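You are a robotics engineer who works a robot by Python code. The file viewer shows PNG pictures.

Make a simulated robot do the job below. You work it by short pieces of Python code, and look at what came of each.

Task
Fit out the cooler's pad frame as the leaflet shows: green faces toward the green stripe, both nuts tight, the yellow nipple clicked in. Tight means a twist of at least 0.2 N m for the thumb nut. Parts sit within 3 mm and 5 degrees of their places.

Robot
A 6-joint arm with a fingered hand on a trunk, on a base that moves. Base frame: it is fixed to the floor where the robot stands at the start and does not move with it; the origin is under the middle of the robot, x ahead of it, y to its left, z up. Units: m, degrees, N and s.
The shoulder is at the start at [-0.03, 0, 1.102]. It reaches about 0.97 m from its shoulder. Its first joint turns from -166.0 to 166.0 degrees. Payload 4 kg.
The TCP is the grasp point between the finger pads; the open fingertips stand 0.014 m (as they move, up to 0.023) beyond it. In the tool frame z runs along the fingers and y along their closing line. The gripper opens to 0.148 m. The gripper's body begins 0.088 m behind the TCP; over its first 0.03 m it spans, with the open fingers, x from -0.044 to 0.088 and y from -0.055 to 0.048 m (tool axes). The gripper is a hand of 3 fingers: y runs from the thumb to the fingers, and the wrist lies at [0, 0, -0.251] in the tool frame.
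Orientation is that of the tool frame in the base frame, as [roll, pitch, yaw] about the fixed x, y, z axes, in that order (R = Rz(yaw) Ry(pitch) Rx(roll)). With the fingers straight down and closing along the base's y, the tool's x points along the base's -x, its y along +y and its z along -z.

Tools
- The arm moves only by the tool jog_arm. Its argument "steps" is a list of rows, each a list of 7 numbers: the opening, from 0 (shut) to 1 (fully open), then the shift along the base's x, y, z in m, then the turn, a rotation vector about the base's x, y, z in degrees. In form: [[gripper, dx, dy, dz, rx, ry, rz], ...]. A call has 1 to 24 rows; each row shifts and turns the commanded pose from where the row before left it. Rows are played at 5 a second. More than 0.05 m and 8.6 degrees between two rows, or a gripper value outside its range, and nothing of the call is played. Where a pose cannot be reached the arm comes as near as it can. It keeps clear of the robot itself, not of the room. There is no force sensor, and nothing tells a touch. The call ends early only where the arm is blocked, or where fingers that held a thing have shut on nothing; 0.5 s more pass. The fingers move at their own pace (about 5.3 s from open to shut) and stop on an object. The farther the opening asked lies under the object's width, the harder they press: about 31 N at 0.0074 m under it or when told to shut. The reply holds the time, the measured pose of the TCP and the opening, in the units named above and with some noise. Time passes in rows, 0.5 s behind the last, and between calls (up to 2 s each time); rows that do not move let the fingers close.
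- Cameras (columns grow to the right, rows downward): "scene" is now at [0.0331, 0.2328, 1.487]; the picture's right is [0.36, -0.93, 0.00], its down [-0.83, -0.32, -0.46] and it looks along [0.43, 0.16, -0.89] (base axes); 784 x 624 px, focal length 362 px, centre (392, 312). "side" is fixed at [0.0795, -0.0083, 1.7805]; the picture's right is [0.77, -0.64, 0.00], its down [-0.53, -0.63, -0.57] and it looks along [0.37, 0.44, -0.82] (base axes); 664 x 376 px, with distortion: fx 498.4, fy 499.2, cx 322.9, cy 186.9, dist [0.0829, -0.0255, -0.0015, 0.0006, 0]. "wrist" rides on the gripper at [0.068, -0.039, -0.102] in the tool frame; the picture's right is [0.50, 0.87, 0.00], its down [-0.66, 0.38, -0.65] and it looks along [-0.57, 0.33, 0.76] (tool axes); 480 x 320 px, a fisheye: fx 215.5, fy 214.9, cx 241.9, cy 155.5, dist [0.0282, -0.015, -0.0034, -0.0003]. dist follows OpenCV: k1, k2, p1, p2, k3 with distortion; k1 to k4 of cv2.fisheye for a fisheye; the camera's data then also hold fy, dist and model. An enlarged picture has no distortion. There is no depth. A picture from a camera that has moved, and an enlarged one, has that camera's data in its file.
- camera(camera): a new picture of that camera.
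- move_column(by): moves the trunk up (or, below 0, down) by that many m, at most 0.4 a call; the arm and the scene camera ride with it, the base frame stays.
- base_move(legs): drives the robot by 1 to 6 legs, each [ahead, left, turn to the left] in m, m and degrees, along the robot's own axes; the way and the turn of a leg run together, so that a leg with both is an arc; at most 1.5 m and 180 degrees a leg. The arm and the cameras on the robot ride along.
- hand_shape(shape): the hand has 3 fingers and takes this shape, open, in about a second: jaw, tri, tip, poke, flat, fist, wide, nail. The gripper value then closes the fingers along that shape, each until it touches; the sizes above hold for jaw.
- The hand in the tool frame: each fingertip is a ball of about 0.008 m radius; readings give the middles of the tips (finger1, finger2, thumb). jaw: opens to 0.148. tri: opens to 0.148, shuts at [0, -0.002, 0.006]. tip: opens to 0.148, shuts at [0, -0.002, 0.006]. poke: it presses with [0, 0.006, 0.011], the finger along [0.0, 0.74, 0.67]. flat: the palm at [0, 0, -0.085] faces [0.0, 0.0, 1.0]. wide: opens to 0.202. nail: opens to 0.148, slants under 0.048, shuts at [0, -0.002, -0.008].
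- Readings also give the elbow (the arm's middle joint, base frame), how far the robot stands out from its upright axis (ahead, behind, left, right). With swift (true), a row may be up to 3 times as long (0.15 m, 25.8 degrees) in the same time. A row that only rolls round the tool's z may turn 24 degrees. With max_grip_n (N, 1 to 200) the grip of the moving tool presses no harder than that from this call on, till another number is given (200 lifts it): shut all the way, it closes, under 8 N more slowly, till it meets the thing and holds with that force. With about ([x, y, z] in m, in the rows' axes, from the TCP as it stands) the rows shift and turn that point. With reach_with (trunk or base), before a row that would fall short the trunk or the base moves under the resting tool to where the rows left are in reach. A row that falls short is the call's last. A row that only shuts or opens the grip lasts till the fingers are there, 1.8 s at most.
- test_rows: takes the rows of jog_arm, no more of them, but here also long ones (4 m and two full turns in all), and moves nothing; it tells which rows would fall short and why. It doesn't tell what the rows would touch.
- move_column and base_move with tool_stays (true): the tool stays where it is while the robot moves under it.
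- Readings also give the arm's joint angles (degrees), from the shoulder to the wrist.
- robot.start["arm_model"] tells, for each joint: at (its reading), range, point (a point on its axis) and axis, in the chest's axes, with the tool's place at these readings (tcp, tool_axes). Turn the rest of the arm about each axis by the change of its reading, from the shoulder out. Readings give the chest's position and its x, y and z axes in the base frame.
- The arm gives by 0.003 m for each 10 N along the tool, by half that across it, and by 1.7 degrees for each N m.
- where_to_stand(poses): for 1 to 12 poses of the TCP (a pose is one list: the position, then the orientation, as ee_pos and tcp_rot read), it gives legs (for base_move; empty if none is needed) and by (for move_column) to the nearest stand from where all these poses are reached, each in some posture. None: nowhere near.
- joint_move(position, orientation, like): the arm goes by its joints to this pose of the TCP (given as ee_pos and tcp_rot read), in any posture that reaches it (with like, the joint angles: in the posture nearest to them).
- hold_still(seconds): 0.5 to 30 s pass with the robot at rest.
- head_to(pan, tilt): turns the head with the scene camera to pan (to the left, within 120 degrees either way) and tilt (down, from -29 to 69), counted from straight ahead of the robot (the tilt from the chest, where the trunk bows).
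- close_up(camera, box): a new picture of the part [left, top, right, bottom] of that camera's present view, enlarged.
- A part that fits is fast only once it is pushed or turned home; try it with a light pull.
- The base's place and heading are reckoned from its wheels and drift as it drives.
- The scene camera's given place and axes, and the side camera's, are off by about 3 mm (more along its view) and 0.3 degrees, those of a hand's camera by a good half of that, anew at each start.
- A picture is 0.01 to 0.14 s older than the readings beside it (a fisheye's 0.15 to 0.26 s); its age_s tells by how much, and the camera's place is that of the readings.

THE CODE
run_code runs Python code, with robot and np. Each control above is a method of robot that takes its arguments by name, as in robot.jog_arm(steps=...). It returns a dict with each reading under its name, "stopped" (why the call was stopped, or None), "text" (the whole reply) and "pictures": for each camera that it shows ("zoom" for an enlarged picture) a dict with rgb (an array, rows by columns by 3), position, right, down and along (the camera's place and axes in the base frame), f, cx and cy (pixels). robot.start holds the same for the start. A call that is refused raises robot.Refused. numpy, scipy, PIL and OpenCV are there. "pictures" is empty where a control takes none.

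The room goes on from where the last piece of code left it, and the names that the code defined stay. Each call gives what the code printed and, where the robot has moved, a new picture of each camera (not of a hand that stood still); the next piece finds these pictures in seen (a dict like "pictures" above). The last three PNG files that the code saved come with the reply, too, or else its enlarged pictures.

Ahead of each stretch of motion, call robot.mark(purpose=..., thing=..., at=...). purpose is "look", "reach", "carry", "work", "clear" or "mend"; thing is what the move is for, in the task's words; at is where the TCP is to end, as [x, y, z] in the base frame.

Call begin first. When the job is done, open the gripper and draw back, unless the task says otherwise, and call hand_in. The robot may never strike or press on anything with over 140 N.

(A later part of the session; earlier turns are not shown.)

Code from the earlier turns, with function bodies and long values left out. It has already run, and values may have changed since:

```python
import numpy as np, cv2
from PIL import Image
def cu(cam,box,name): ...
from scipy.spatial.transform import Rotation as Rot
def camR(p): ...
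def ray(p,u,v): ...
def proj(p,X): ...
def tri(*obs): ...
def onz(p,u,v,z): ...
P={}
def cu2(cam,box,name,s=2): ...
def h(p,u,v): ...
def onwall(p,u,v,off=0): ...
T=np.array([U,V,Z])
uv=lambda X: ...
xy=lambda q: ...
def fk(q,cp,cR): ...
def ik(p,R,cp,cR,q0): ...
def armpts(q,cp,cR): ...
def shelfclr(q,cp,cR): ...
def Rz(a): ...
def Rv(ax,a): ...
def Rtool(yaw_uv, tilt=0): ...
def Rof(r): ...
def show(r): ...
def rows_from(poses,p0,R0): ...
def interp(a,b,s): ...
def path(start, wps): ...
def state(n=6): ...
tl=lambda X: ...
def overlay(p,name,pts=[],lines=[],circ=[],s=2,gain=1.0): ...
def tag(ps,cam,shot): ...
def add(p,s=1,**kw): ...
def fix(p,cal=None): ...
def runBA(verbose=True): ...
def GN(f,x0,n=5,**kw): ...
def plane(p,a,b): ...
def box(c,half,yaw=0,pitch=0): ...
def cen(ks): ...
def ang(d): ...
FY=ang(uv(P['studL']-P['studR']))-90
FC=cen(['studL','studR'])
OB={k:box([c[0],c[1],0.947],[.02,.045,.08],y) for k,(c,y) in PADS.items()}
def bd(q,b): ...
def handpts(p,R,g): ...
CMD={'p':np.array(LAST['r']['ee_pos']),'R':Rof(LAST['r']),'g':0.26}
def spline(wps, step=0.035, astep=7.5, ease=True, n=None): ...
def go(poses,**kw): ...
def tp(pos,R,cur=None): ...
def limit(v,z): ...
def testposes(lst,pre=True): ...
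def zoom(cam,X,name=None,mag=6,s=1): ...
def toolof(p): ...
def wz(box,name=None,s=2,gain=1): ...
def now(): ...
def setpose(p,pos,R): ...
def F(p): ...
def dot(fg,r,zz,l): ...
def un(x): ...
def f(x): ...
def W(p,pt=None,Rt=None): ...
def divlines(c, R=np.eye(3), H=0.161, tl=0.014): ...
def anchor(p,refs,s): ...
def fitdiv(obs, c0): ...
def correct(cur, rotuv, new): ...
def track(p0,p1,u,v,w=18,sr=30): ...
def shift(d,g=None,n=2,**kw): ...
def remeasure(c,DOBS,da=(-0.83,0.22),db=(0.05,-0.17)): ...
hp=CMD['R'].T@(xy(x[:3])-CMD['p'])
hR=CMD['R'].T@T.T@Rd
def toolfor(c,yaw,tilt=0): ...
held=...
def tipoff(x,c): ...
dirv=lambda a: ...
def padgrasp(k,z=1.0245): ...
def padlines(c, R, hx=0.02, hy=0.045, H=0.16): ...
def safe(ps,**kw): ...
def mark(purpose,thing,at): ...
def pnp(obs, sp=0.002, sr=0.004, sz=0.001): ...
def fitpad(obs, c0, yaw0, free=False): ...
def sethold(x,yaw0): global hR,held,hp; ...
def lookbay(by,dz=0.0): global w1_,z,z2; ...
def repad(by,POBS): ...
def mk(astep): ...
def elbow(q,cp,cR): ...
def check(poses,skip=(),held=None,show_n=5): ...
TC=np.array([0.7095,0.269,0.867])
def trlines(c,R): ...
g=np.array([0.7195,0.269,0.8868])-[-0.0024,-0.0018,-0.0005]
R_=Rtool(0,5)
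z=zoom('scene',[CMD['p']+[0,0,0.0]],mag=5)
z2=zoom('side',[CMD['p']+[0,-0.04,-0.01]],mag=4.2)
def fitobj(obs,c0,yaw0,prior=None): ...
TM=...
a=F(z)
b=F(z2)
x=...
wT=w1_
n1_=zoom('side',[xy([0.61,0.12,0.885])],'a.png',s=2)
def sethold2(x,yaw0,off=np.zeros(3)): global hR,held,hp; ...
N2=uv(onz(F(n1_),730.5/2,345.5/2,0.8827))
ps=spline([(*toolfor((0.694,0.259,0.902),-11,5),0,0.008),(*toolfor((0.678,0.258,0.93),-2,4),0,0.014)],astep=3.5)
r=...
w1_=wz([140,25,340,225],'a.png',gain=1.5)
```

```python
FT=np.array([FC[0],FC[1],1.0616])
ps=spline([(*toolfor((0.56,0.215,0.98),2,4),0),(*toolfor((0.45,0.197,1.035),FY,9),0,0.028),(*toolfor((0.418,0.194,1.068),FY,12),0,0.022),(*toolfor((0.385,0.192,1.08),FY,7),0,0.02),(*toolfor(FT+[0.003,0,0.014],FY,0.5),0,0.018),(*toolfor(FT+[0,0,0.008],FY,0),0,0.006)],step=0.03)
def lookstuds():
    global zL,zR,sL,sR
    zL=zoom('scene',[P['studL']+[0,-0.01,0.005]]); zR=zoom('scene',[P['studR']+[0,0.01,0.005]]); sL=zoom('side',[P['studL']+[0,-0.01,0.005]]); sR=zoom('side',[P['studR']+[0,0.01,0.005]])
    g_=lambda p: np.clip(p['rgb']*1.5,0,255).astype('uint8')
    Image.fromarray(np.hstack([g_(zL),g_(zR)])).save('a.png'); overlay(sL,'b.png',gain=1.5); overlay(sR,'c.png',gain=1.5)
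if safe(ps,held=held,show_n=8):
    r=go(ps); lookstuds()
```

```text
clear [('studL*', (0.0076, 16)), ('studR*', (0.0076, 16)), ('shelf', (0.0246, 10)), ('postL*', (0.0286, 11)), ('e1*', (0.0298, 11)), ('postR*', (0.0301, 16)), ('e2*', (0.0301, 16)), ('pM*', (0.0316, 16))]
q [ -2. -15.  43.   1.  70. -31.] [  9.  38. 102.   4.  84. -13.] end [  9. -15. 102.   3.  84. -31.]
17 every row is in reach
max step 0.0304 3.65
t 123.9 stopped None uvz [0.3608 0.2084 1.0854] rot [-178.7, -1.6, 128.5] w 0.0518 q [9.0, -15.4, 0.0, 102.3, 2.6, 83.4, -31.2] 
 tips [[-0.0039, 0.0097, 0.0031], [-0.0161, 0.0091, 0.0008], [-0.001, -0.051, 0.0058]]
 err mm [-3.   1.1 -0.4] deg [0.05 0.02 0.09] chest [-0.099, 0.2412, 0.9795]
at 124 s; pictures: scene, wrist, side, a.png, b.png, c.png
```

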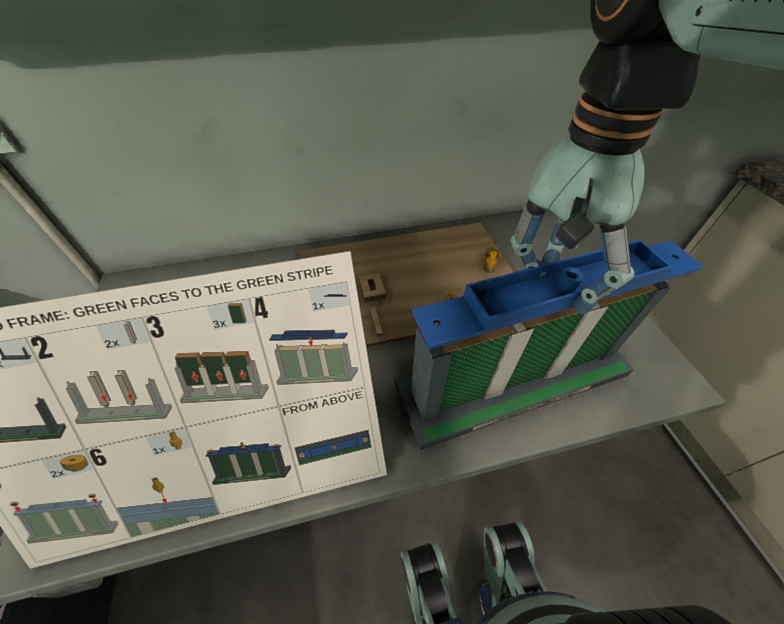

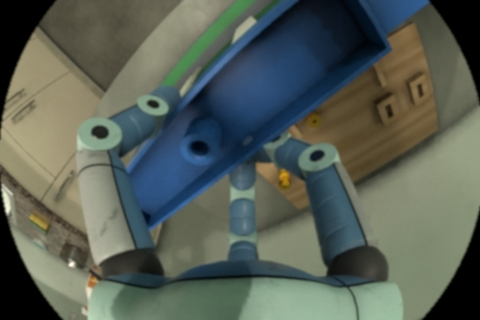

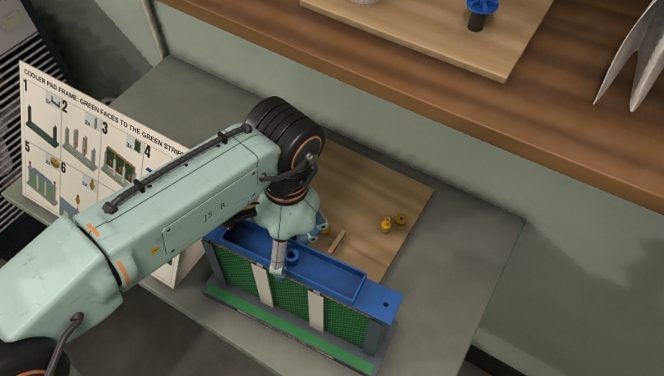

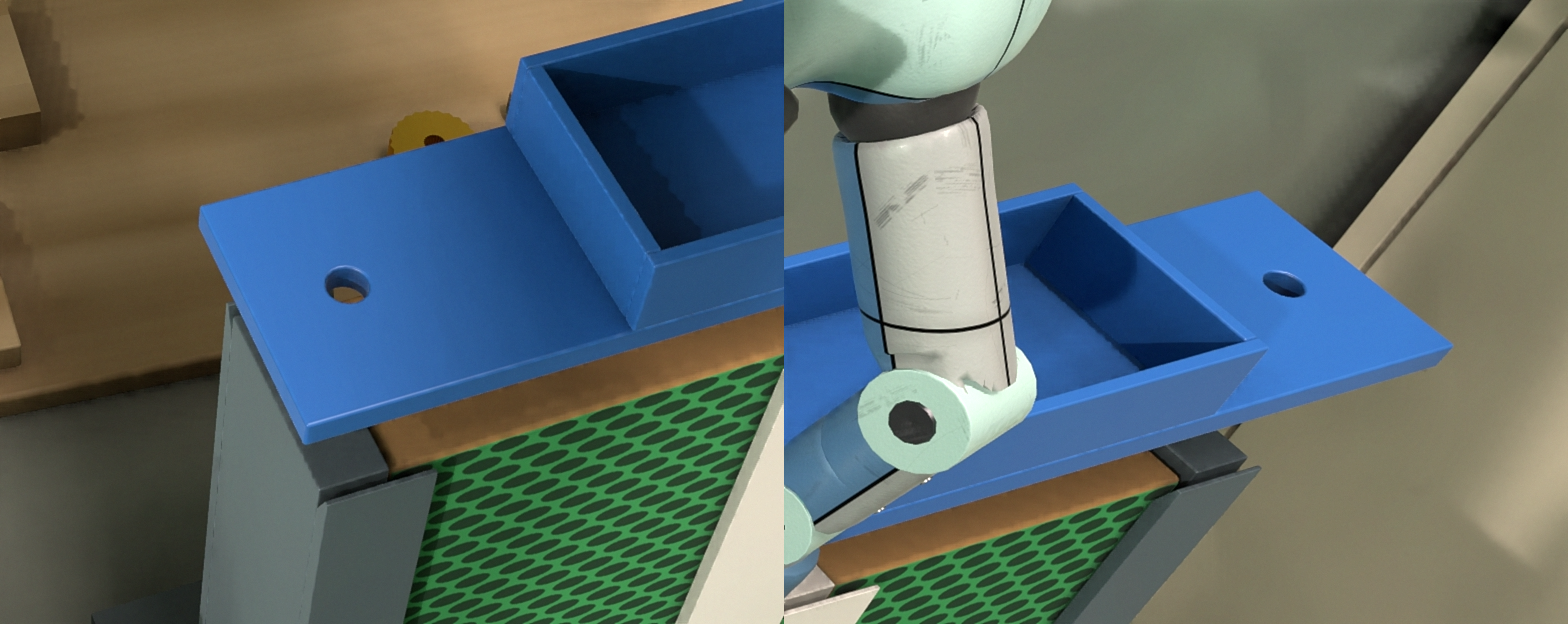

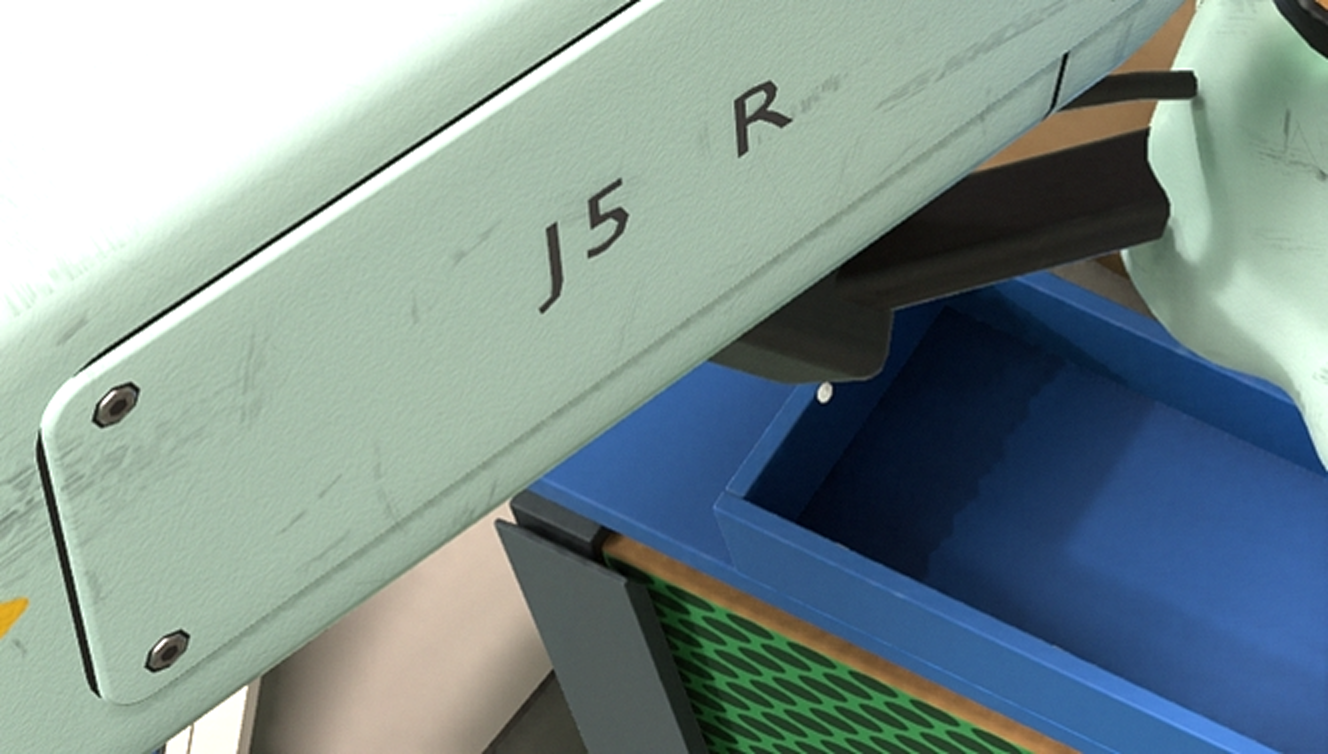

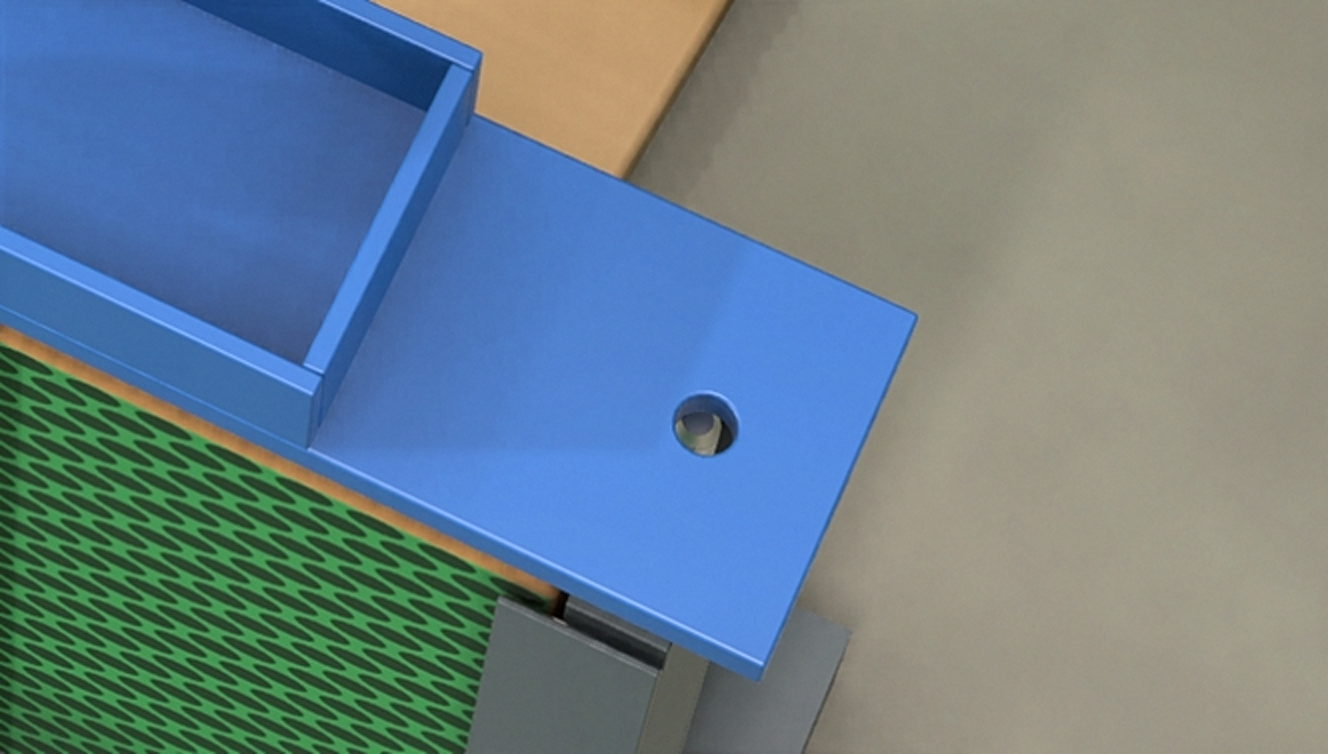

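```python
import inspect
print(TM)
print(CMD, uv(CMD['p']))
print(OB)
```

```text
{'hL': (0, 0.1574, 0.006), 'hR': (0, -0.1574, 0.006), 'boss': (0, 0, 0.026), 'bbl': (0.025, 0.1153, 0.024), 'bfl': (-0.025, 0.1153, 0.024), 'bbr': (0.025, -0.1153, 0.024), 'bfr': (-0.025, -0.1153, 0.024), 'ebl': (0.025, 0.1753, 0.006), 'efl': (-0.025, 0.1753, 0.006), 'ebr': (0.025, -0.1753, 0.006), 'efr': (-0.025, -0.1753, 0.006)}
{'p': array([0.2807, 0.3107, 1.0858]), 'R': array([[-0.621 ,  0.783 , -0.0346],
       [ 0.7833,  0.6216,  0.007 ],
       [ 0.027 , -0.0227, -0.9994]]), 'g': 0} [0.3638 0.2073 1.0858]
{'postL': (array([0.3354, 0.3435, 0.959 ]), array([0.024 , 0.011 , 0.0805]), array([[ 0.996 , -0.0896,  0.    ],
       [ 0.0896,  0.996 ,  0.    ],
       [ 0.    ,  0.    ,  1.    ]])), 'postR': (array([0.3628, 0.038 , 0.959 ]), array([0.024 , 0.011 , 0.0805]), array([[ 0.996 , -0.0896,  0.    ],
       [ 0.0896,  0.996 ,  0.    ],
       [ 0.    ,  0.    ,  1.    ]])), 'studL': (array([0.335 , 0.3473, 1.05  ]), array([0.003, 0.003, 0.012]), array([[1., 0., 0.],
       [0., 1., 0.],
       [0., 0., 1.]])), 'studR': (array([0.3632, 0.0339, 1.05  ]), array([0.003, 0.003, 0.012]), array([[1., 0., 0.],
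       [0., 1., 0.],
       [0., 0., 1.]])), 'leaflet': (array([0.334, 0.65 , 0.992]), array([0.004, 0.231, 0.153]), array([[ 0.8678,  0.    ,  0.497 ],
       [ 0.    ,  1.    ,  0.    ],
       [-0.497 ,  0.    ,  0.8678]])), 'wall': (array([0.868, 0.3  , 1.1  ]), array([0.1, 1. , 1. ]), array([[1., 0., 0.],
       [0., 1., 0.],
       [0., 0., 1.]])), 'shelf': (array([0.647, 0.3  , 1.392]), array([0.2  , 1.   , 0.017]), array([[1., 0., 0.],
       [0., 1., 0.],
       [0., 0., 1.]])), 'tray': (array([0.6  , 0.3  , 0.817]), array([0.14, 0.22, 0.05]), array([[1., 0., 0.],
       [0., 1., 0.],
       [0., 0., 1.]])), 'e2': (array([0.3537, 0.1388, 0.959 ]), array([0.024 , 0.014 , 0.0805]), array([[ 0.996 , -0.0896,  0.    ],
       [ 0.0896,  0.996 ,  0.    ],
       [ 0.    ,  0.    ,  1.    ]])), 'e1': (array([0.3444, 0.2427, 0.959 ]), array([0.024 , 0.014 , 0.0805]), array([[ 0.996 , -0.0896,  0.    ],
       [ 0.0896,  0.996 ,  0.    ],
       [ 0.    ,  0.    ,  1.    ]])), 'nip': (array([0.5863, 0.1276, 0.889 ]), array([0.012, 0.012, 0.022]), array([[1., 0., 0.],
       [0., 1., 0.],
       [0., 0., 1.]])), 'nut1': (array([0.5171, 0.2352, 0.875 ]), array([0.014, 0.014, 0.008]), array([[1., 0., 0.],
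       [0., 1., 0.],
       [0., 0., 1.]])), 'nut2': (array([0.62  , 0.1092, 0.875 ]), array([0.014, 0.014, 0.008]), array([[1., 0., 0.],
       [0., 1., 0.],
       [0., 0., 1.]])), 'hold2': (array([0.5865, 0.3683, 0.875 ]), array([0.032, 0.02 , 0.008]), array([[1., 0., 0.],
       [0., 1., 0.],
       [0., 0., 1.]])), 'hold1': (array([0.5865, 0.4485, 0.875 ]), array([0.032, 0.02 , 0.008]), array([[1., 0., 0.],
       [0., 1., 0.],
       [0., 0., 1.]])), 'pM': (array([0.349 , 0.1907, 0.958 ]), array([0.02 , 0.045, 0.08 ]), array([[ 0.996 , -0.0896,  0.    ],
       [ 0.0896,  0.996 ,  0.    ],
       [ 0.    ,  0.    ,  1.    ]])), 'pR': (array([0.3584, 0.0868, 0.958 ]), array([0.02 , 0.045, 0.08 ]), array([[ 0.996 , -0.0896,  0.    ],
       [ 0.0896,  0.996 ,  0.    ],
       [ 0.    ,  0.    ,  1.    ]])), 'pL': (array([0.3397, 0.2947, 0.958 ]), array([0.02 , 0.045, 0.08 ]), array([[ 0.996 , -0.0896,  0.    ],
       [ 0.0896,  0.996 ,  0.    ],
       [ 0.    ,  0.    ,  1.    ]]))}
at 124 s; pictures: none, as the robot has not moved
```

```python
obs=[(F(zL),1,TM[k],*q) for k,q in dict(hL=(347.5,284.5),ebl=(199,207),efl=(304,424),bbl=(521,57),bfl=(655,263)).items()]
obs+=[(F(zR),1,TM[k],*q) for k,q in dict(hR=(500,284),ebr=(473,191),efr=(669,345),bbr=(291,183),bfr=(484,348)).items()]
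obs+=[(F(sL),2,TM['bfl'],714,505)]
obs+=[(F(sR),2,TM[k],*q) for k,q in dict(hR=(706,424),ebr=(918,316),efr=(764,667),bbr=(482,52),bfr=(315,393)).items()]
x=fitobj(obs,FT,FY); print(x, FT)
```

```text
rms 1.18 off mm [-5.18 -2.37  8.93] rot [-0.21 -0.47 -0.41]
[ 0.3439  0.1883  1.0705 -0.0036 -0.0082 -0.0072] [0.3491 0.1906 1.0616]
at 124 s; pictures: none, as the robot has not moved
```

```python
R_=Rot.from_rotvec(x[3:6]).as_matrix()@Rz(FY)
t=np.linspace(0,2*np.pi,25)
def ring(c,r): return xy(np.c_[c[0]+r*np.cos(t),c[1]+r*np.sin(t),c[2]+0*t])
SL=uv(P['studL']); SR=uv(P['studR'])
stl=[ring(SL,.003),ring(SR,.003),ring(SL-[0,0,.0224],.003),ring(SR-[0,0,.0224],.003)]
overlay(F(zL),'a.png',lines=trlines(x[:3],R_)+stl,gain=1.5,s=2)
overlay(F(zR),'b.png',lines=trlines(x[:3],R_)+stl,gain=1.5,s=2)
overlay(F(sR),'c.png',lines=trlines(x[:3],R_)+stl,gain=1.5,s=2)
```

```text
at 124 s; pictures: a.png, b.png, c.png
```

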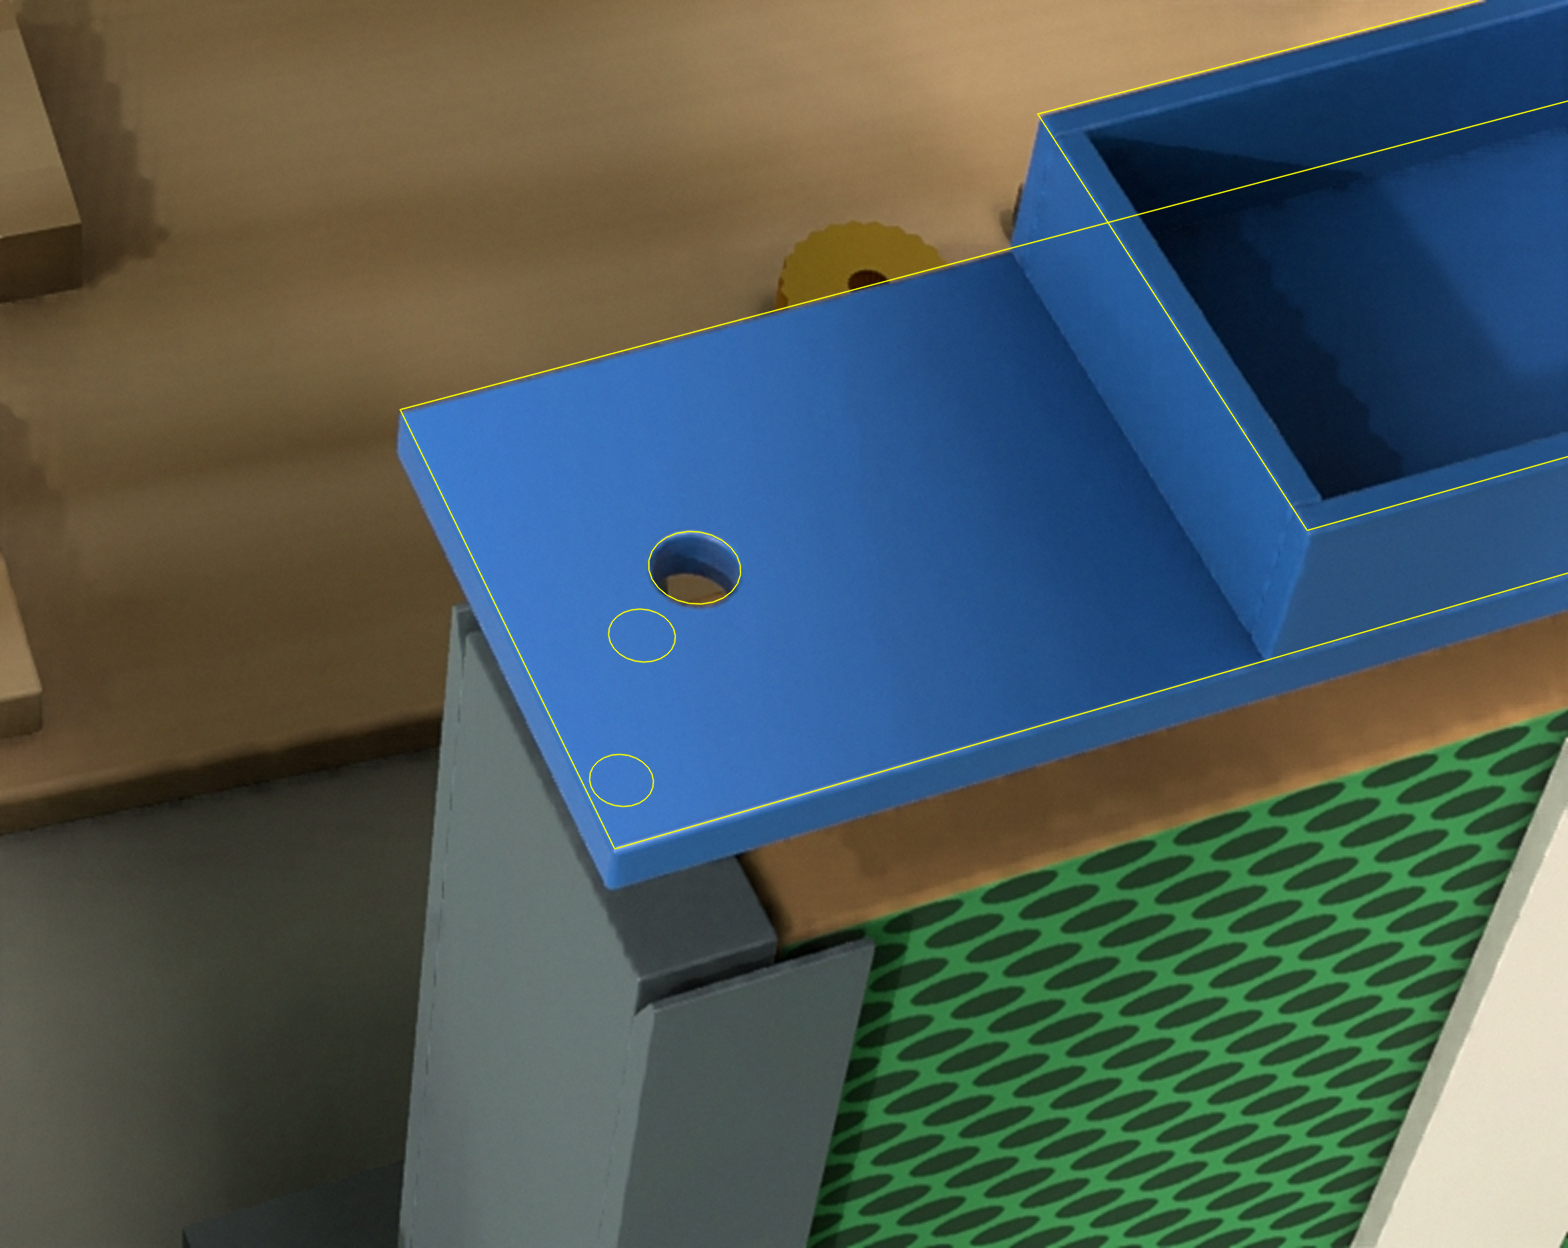

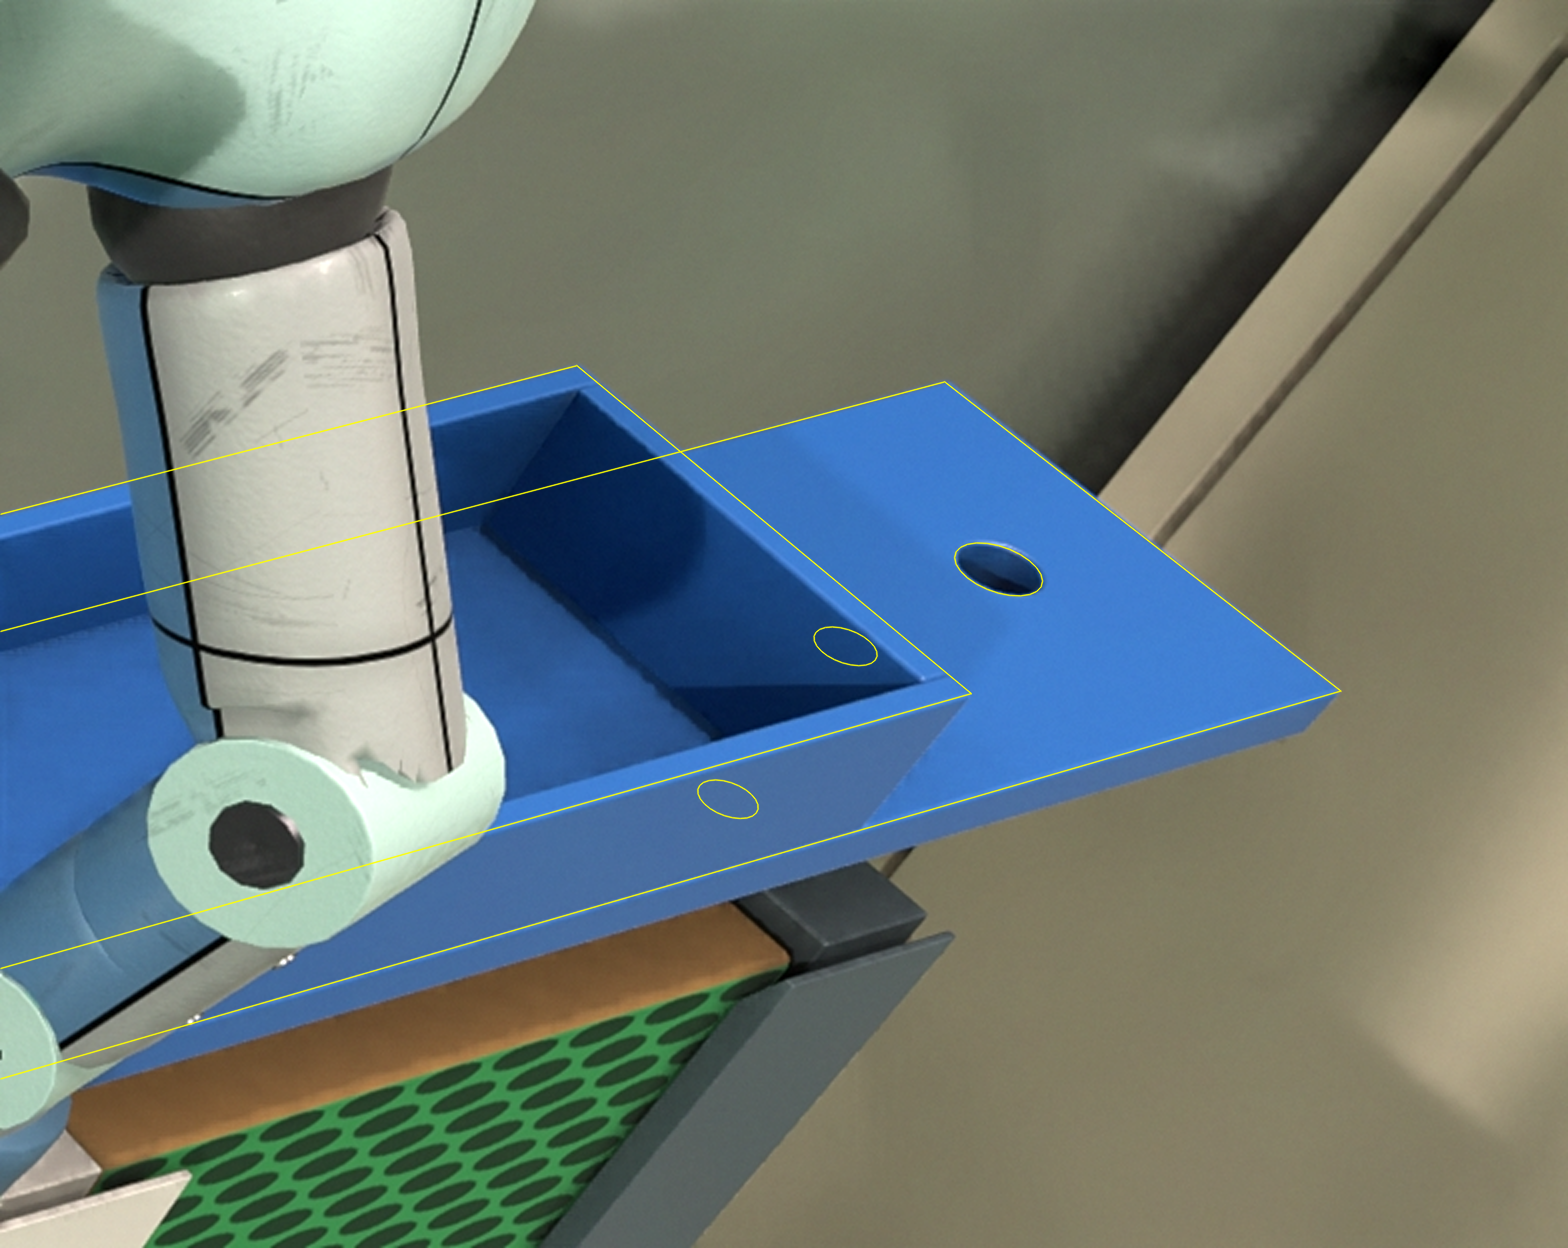

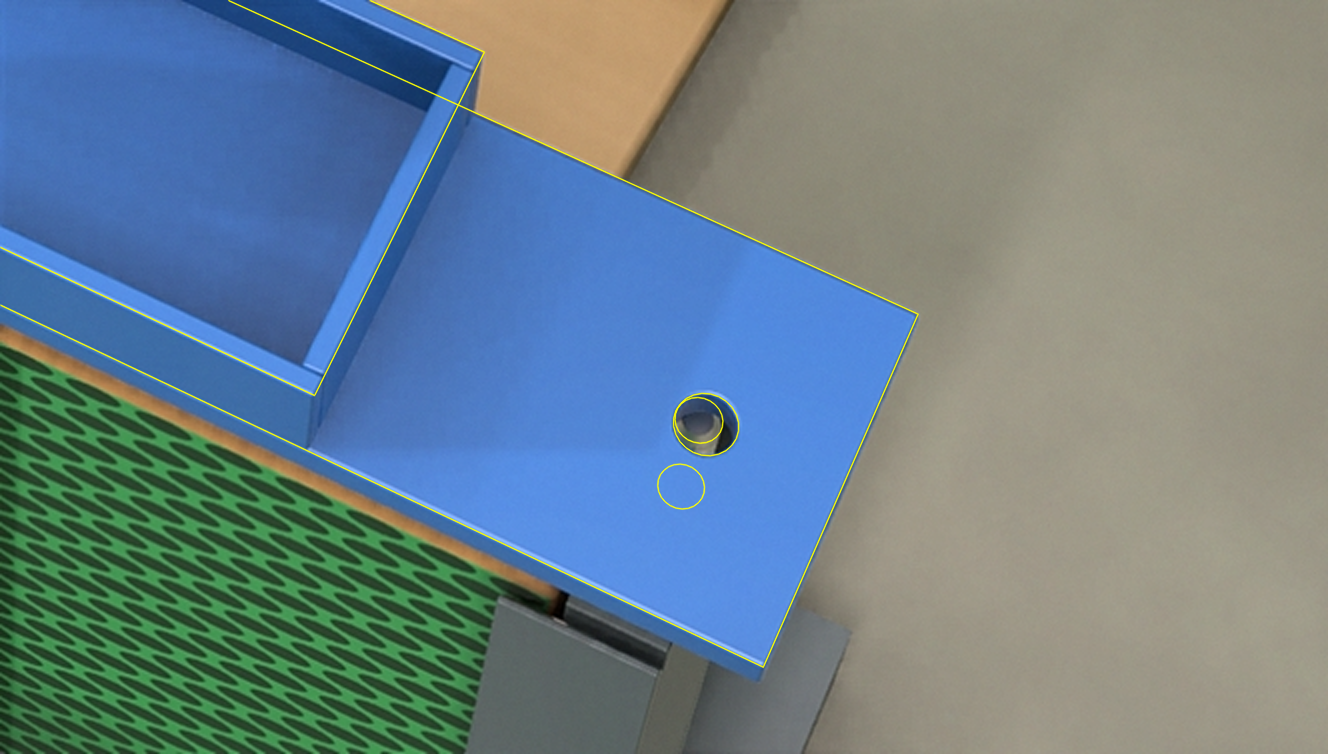

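```python
q,R=correct(x[:3],x[3:6],FT+[0,0,0.0025])
ps=spline([(q,R,0)],n=3)
safe(ps,skip=('studL','studR'))
mark('carry','blue trough',q-[0,0,0.025])
old=(zL,zR,sL,sR)
go(ps)
lookstuds()
RD={0:dict(hL=(347.5,284.5),ebl=(199,207),efl=(304,424),bbl=(521,57),bfl=(655,263)),1:dict(hR=(500,284),ebr=(473,191),efr=(669,345),bbr=(291,183),bfr=(484,348))}
R_=Rz(FY); c_=FT+[0,0,0.0025]
overlay(F(zL),'a.png',lines=trlines(c_,R_)+stl,gain=1.5,s=2)
overlay(F(zR),'b.png',lines=trlines(c_,R_)+stl,gain=1.5,s=2)
overlay(F(sR),'c.png',lines=trlines(c_,R_)+stl,gain=1.5,s=2)
```

```text
clear [('pM', (0.0268, 2)), ('e1', (0.0276, 2)), ('shelf', (0.038, 2)), ('pL', (0.0403, 2)), ('e2', (0.0504, 2))]
q [  9. -15. 101.   3.  83. -31.] [  9. -14. 102.   3.  83. -31.] end [  9. -14. 101.   3.  83. -31.]
3 every row is in reach
max step 0.0043 0.33
t 125.0 stopped None uvz [0.3658 0.21   1.0785] rot [-178.3, -1.9, 128.9] w 0.0518 q [8.4, -14.2, 0.0, 102.1, 2.5, 82.8, -31.1] 
 tips [[-0.0039, 0.0097, 0.0031], [-0.0161, 0.0091, 0.0008], [-0.001, -0.051, 0.0058]]
 err mm [-3.1  0.2 -0.8] deg [-0.01  0.02  0.09] chest [-0.099, 0.2412, 0.9795]
at 125 s; pictures: scene, wrist, side, a.png, b.png, c.png
```

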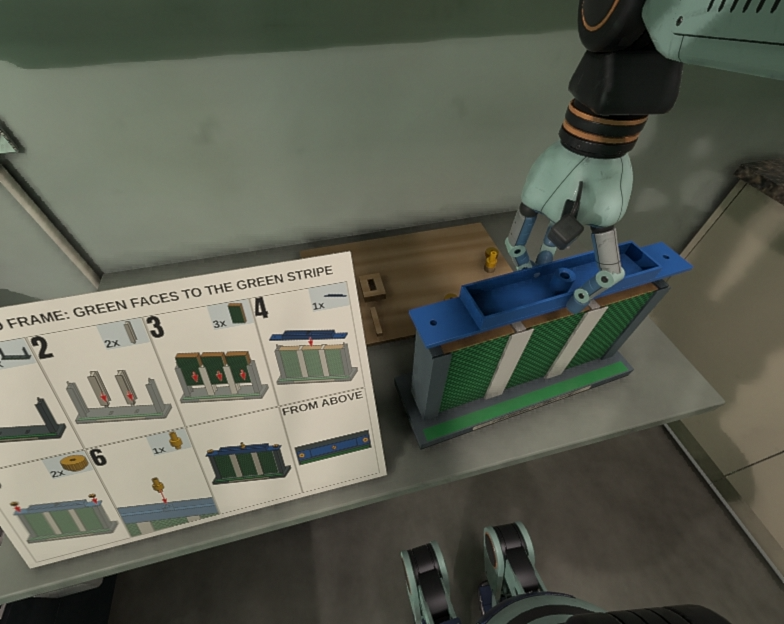

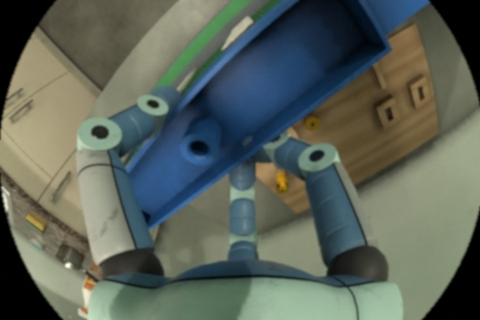

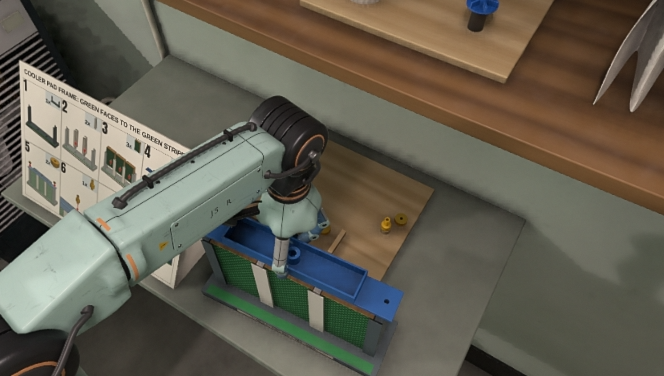

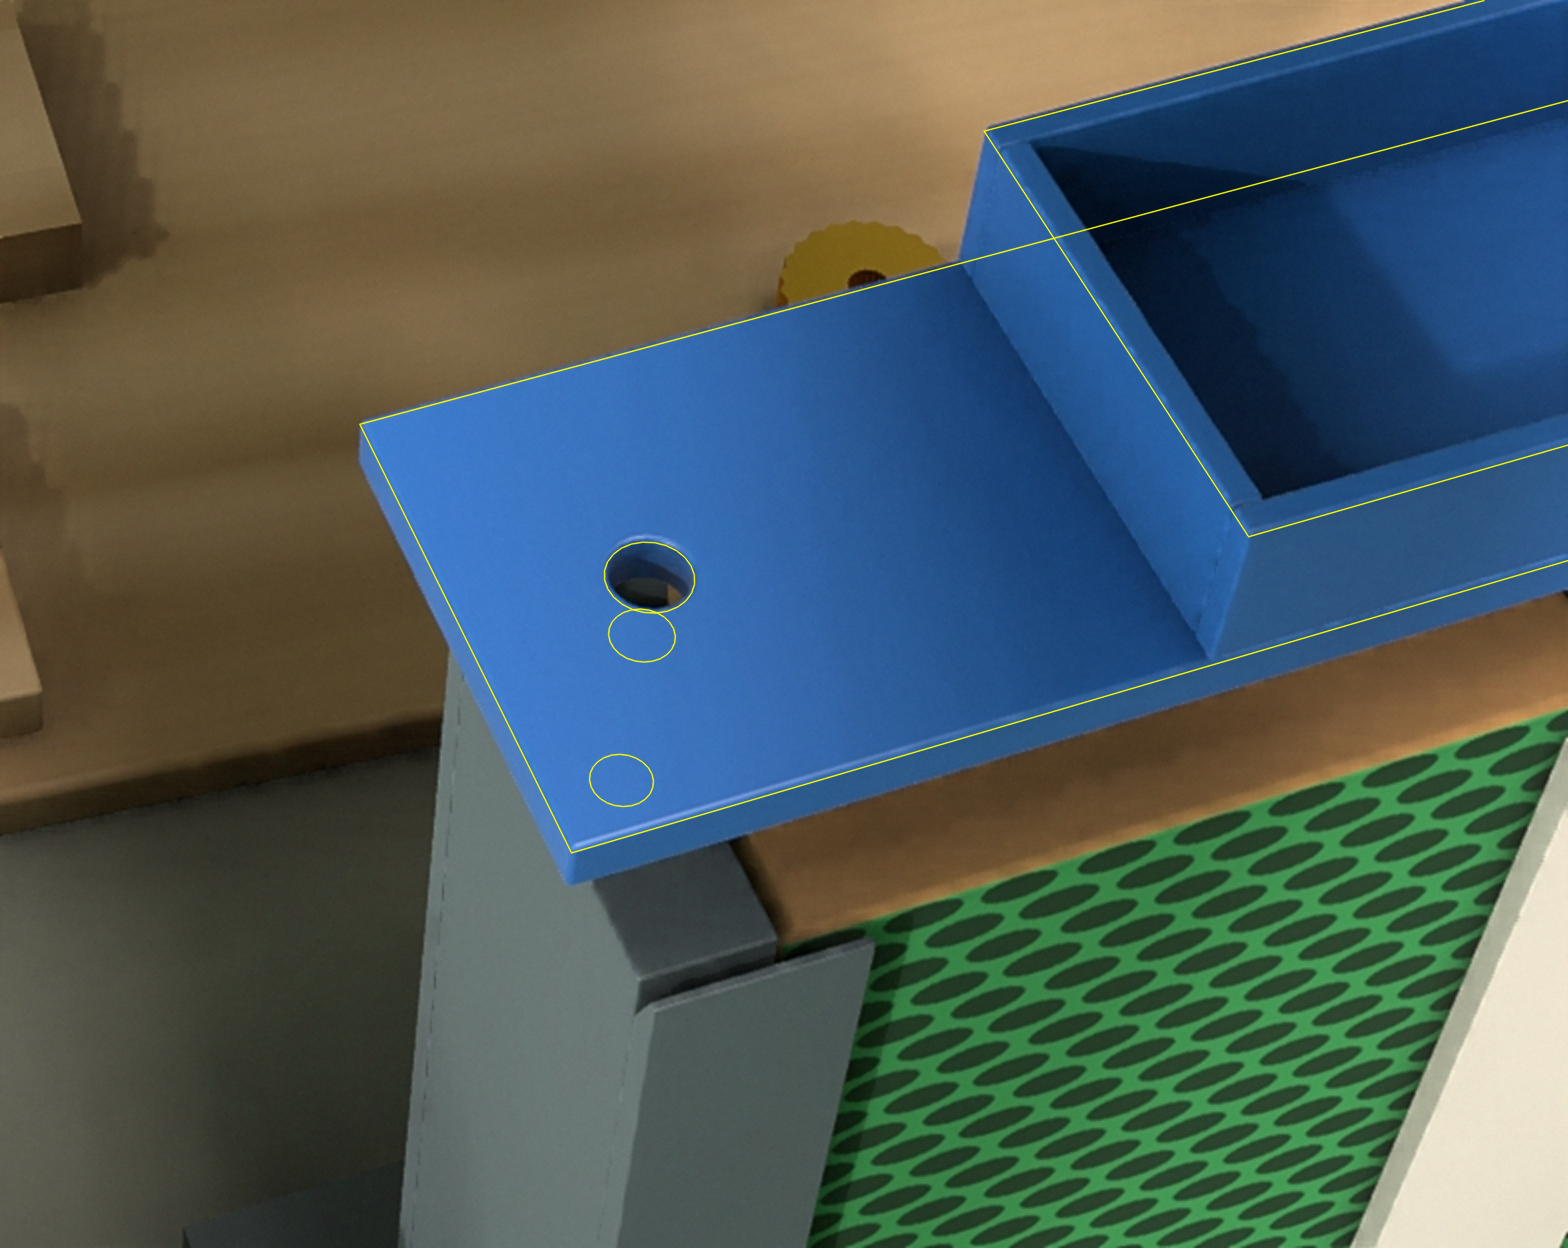

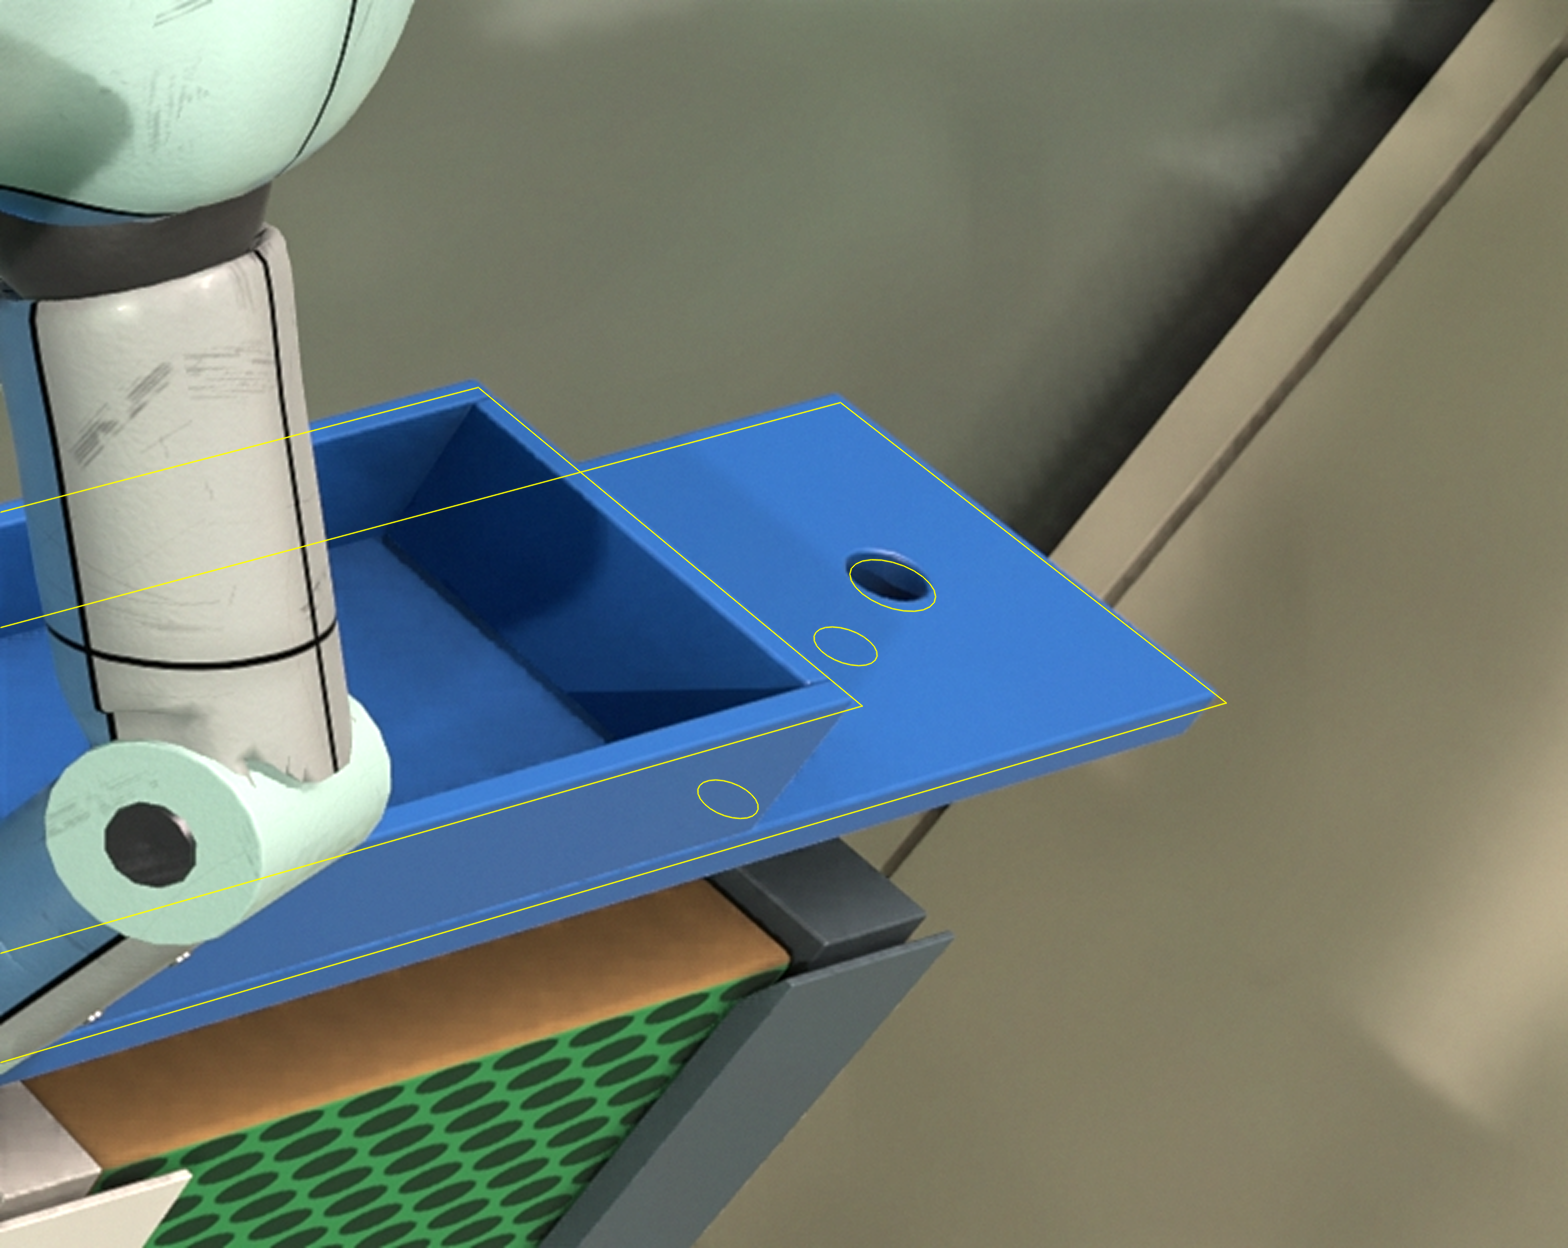

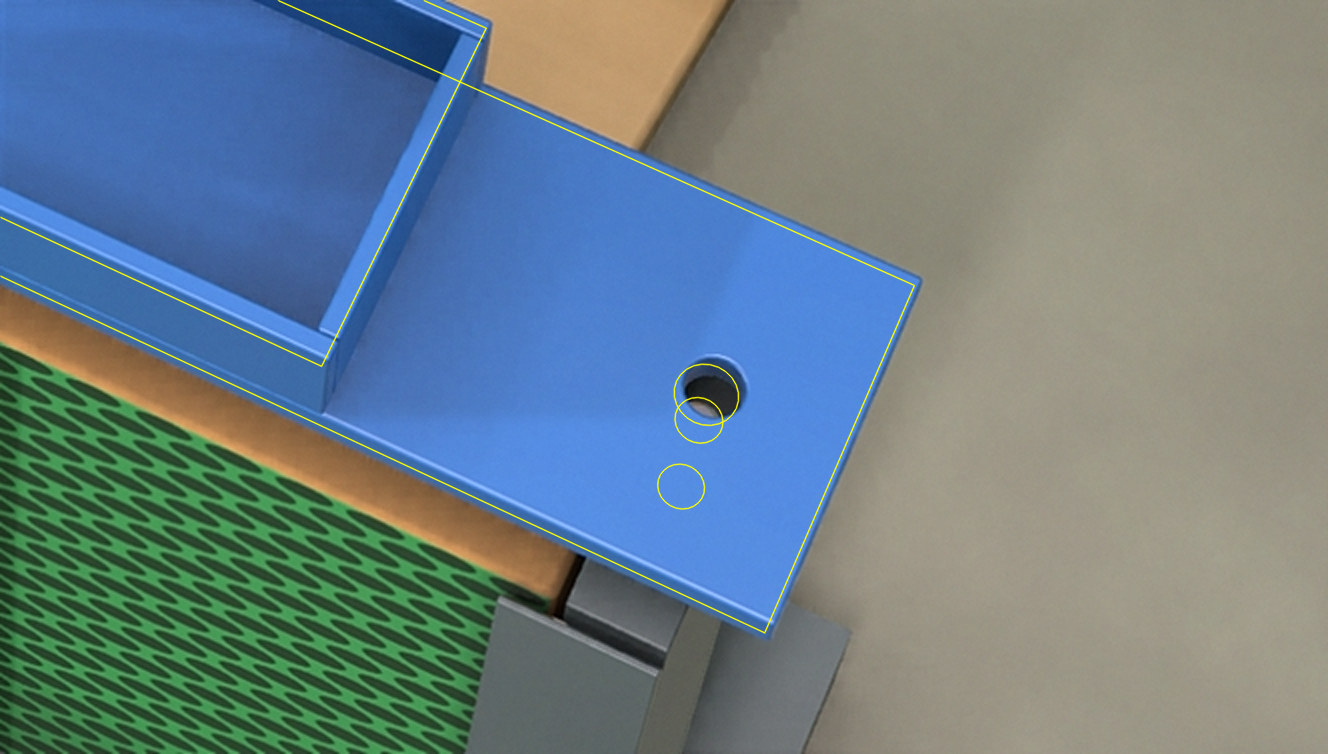

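```python
def retrack(obs,pairs,cguess,Rguess,w=16,sr=14):
    out=[]
    for p,s,m,u,v in obs:
        p1=[b for a,b in pairs if a['rgb'] is p['rgb']][0]
        q=proj(F(p1),xy(cguess+Rguess@np.array(m)))[0]
        g0=cv2.cvtColor(p['rgb'],cv2.COLOR_RGB2GRAY).astype('f4'); g1=cv2.cvtColor(p1['rgb'],cv2.COLOR_RGB2GRAY).astype('f4')
        g0=(p['rgb'][...,2].astype('f4')-p['rgb'][...,0]); g1=(p1['rgb'][...,2].astype('f4')-p1['rgb'][...,0])
        t_=cv2.getRectSubPix(g0,(2*w+1,2*w+1),(u/s-.5,v/s-.5)); s_=cv2.getRectSubPix(g1,(2*(w+sr)+1,2*(w+sr)+1),(q[0]-.5,q[1]-.5))
        mm=cv2.matchTemplate(s_,t_,cv2.TM_CCOEFF_NORMED); j,i=np.unravel_index(mm[1:-1,1:-1].argmax(),mm[1:-1,1:-1].shape); j+=1;i+=1
        sub=lambda a,b,c:0.5*(a-c)/(a-2*b+c)
        d=(i-sr+sub(*mm[j,i-1:i+2]),j-sr+sub(*mm[j-1:j+2,i]))
        print(p['cam'],m,np.round(d,1),round(float(mm[j,i]),3))
        if mm[j,i]>0.9: out.append((F(p1),1,m,q[0]+d[0],q[1]+d[1]))
    return out
obs2=retrack(obs,list(zip(old,(zL,zR,sL,sR))),c_,R_)
x2=fitobj(obs2,FT,FY)
R2=Rot.from_rotvec(x2[3:6]).as_matrix()@Rz(FY)
print((x2[:3]+R2@[0,.1574,0]-SL)*1000,(x2[:3]+R2@[0,-.1574,0]-SR)*1000)
```

```text
scene (0, 0.1574, 0.006) [ 1.1 -3.4] 0.949
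scene (0.025, 0.1753, 0.006) [-0.1 -1. ] 0.999
scene (-0.025, 0.1753, 0.006) [-2.2 -4. ] 0.997
scene (0.025, 0.1153, 0.024) [ 1.8 -3.1] 0.999
scene (-0.025, 0.1153, 0.024) [ 0.8 -5.8] 0.984
scene (0, -0.1574, 0.006) [-2.5 -5.2] 0.988
scene (0.025, -0.1753, 0.006) [-2.8 -4.2] 0.999
scene (-0.025, -0.1753, 0.006) [-5.1 -5.1] 0.999
scene (0.025, -0.1153, 0.024) [-0.8 -3.9] 0.998
scene (-0.025, -0.1153, 0.024) [-5.5 -3.3] 0.99
side (-0.025, 0.1153, 0.024) [ 5.3 -1.3] 0.819
side (0, -0.1574, 0.006) [ 4.2 -4.3] 0.982
side (0.025, -0.1753, 0.006) [ 3.9 -2.8] 0.999
side (-0.025, -0.1753, 0.006) [ 4.3 -3.3] 0.993
side (0.025, -0.1153, 0.024) [ 2.8 -3.2] 0.999
side (-0.025, -0.1153, 0.024) [ 4.4 -4.5] 0.983
rms 1.12 off mm [ 1.17 -0.42  2.33] rot [-0.03 -0.08  0.08]
[ 0.9358 -0.3761  2.208 ] [ 1.4017 -0.4642  2.3783]
at 125 s; pictures: none, as the robot has not moved
```

```python
q=uv(CMD['p']); d=np.array([-0.0012,0.0004,0])
ps=[(xy(q+d+[0,0,dz]),CMD['R'],0) for dz in (-0.0008,-0.002,-0.005,-0.008)]
old=(zL,zR,sL,sR)
go(ps)
lookstuds()
R_=Rz(FY); c_=FT+[0,0,0.0023-0.008]
overlay(F(zL),'a.png',lines=trlines(c_,R_)[:2],gain=1.5,s=1)
overlay(F(zR),'b.png',lines=trlines(c_,R_)[:2],gain=1.5,s=1)
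overlay(F(sR),'c.png',lines=trlines(c_,R_)[:2],gain=1.5,s=2)
obs3=retrack(obs2,list(zip(old,(zL,zR,sL,sR))),c_,R_); x3=fitobj(obs3,FT,FY)
```

```text
t 126.0 stopped None uvz [0.366  0.2108 1.0721] rot [-178.2, -1.9, 129.0] w 0.0523 q [8.2, -14.2, 0.0, 103.3, 2.5, 81.6, -30.9] 
 tips [[-0.0034, 0.0098, 0.0015], [-0.0161, 0.0091, 0.0008], [-0.001, -0.051, 0.0058]]
 err mm [-1.8  0.6  0.8] deg [-0.05  0.12  0.2 ] chest [-0.099, 0.2412, 0.9795]
scene (0, 0.1574, 0.006) [ -1.7 -10.3] 0.896
scene (0.025, 0.1753, 0.006) [-3.7  0.1] 0.999
scene (-0.025, 0.1753, 0.006) [-5.8 -2.3] 0.997
scene (0.025, 0.1153, 0.024) [-0.6 -2. ] 0.997
scene (-0.025, 0.1153, 0.024) [-1.5 -3. ] 0.979
scene (0, -0.1574, 0.006) [ 1.2 -4.3] 0.978
scene (0.025, -0.1753, 0.006) [ 0.5 -3.9] 0.999
scene (-0.025, -0.1753, 0.006) [-1.6 -3.9] 0.998
scene (0.025, -0.1153, 0.024) [ 2.  -3.5] 0.996
scene (-0.025, -0.1153, 0.024) [-1.9 -1.8] 0.994
side (0, -0.1574, 0.006) [-0.4 -4.4] 0.948
side (0.025, -0.1753, 0.006) [-0.4 -2.5] 0.996
side (-0.025, -0.1753, 0.006) [-0.6 -2.6] 0.994
side (0.025, -0.1153, 0.024) [-2. -3.] 1.0
side (-0.025, -0.1153, 0.024) [-0.9 -3.8] 0.993
rms 1.13 off mm [ 0.29  0.45 -5.03] rot [-0.08 -0.29 -0.01]
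at 126 s; pictures: scene, wrist, side, a.png, b.png, c.png
```

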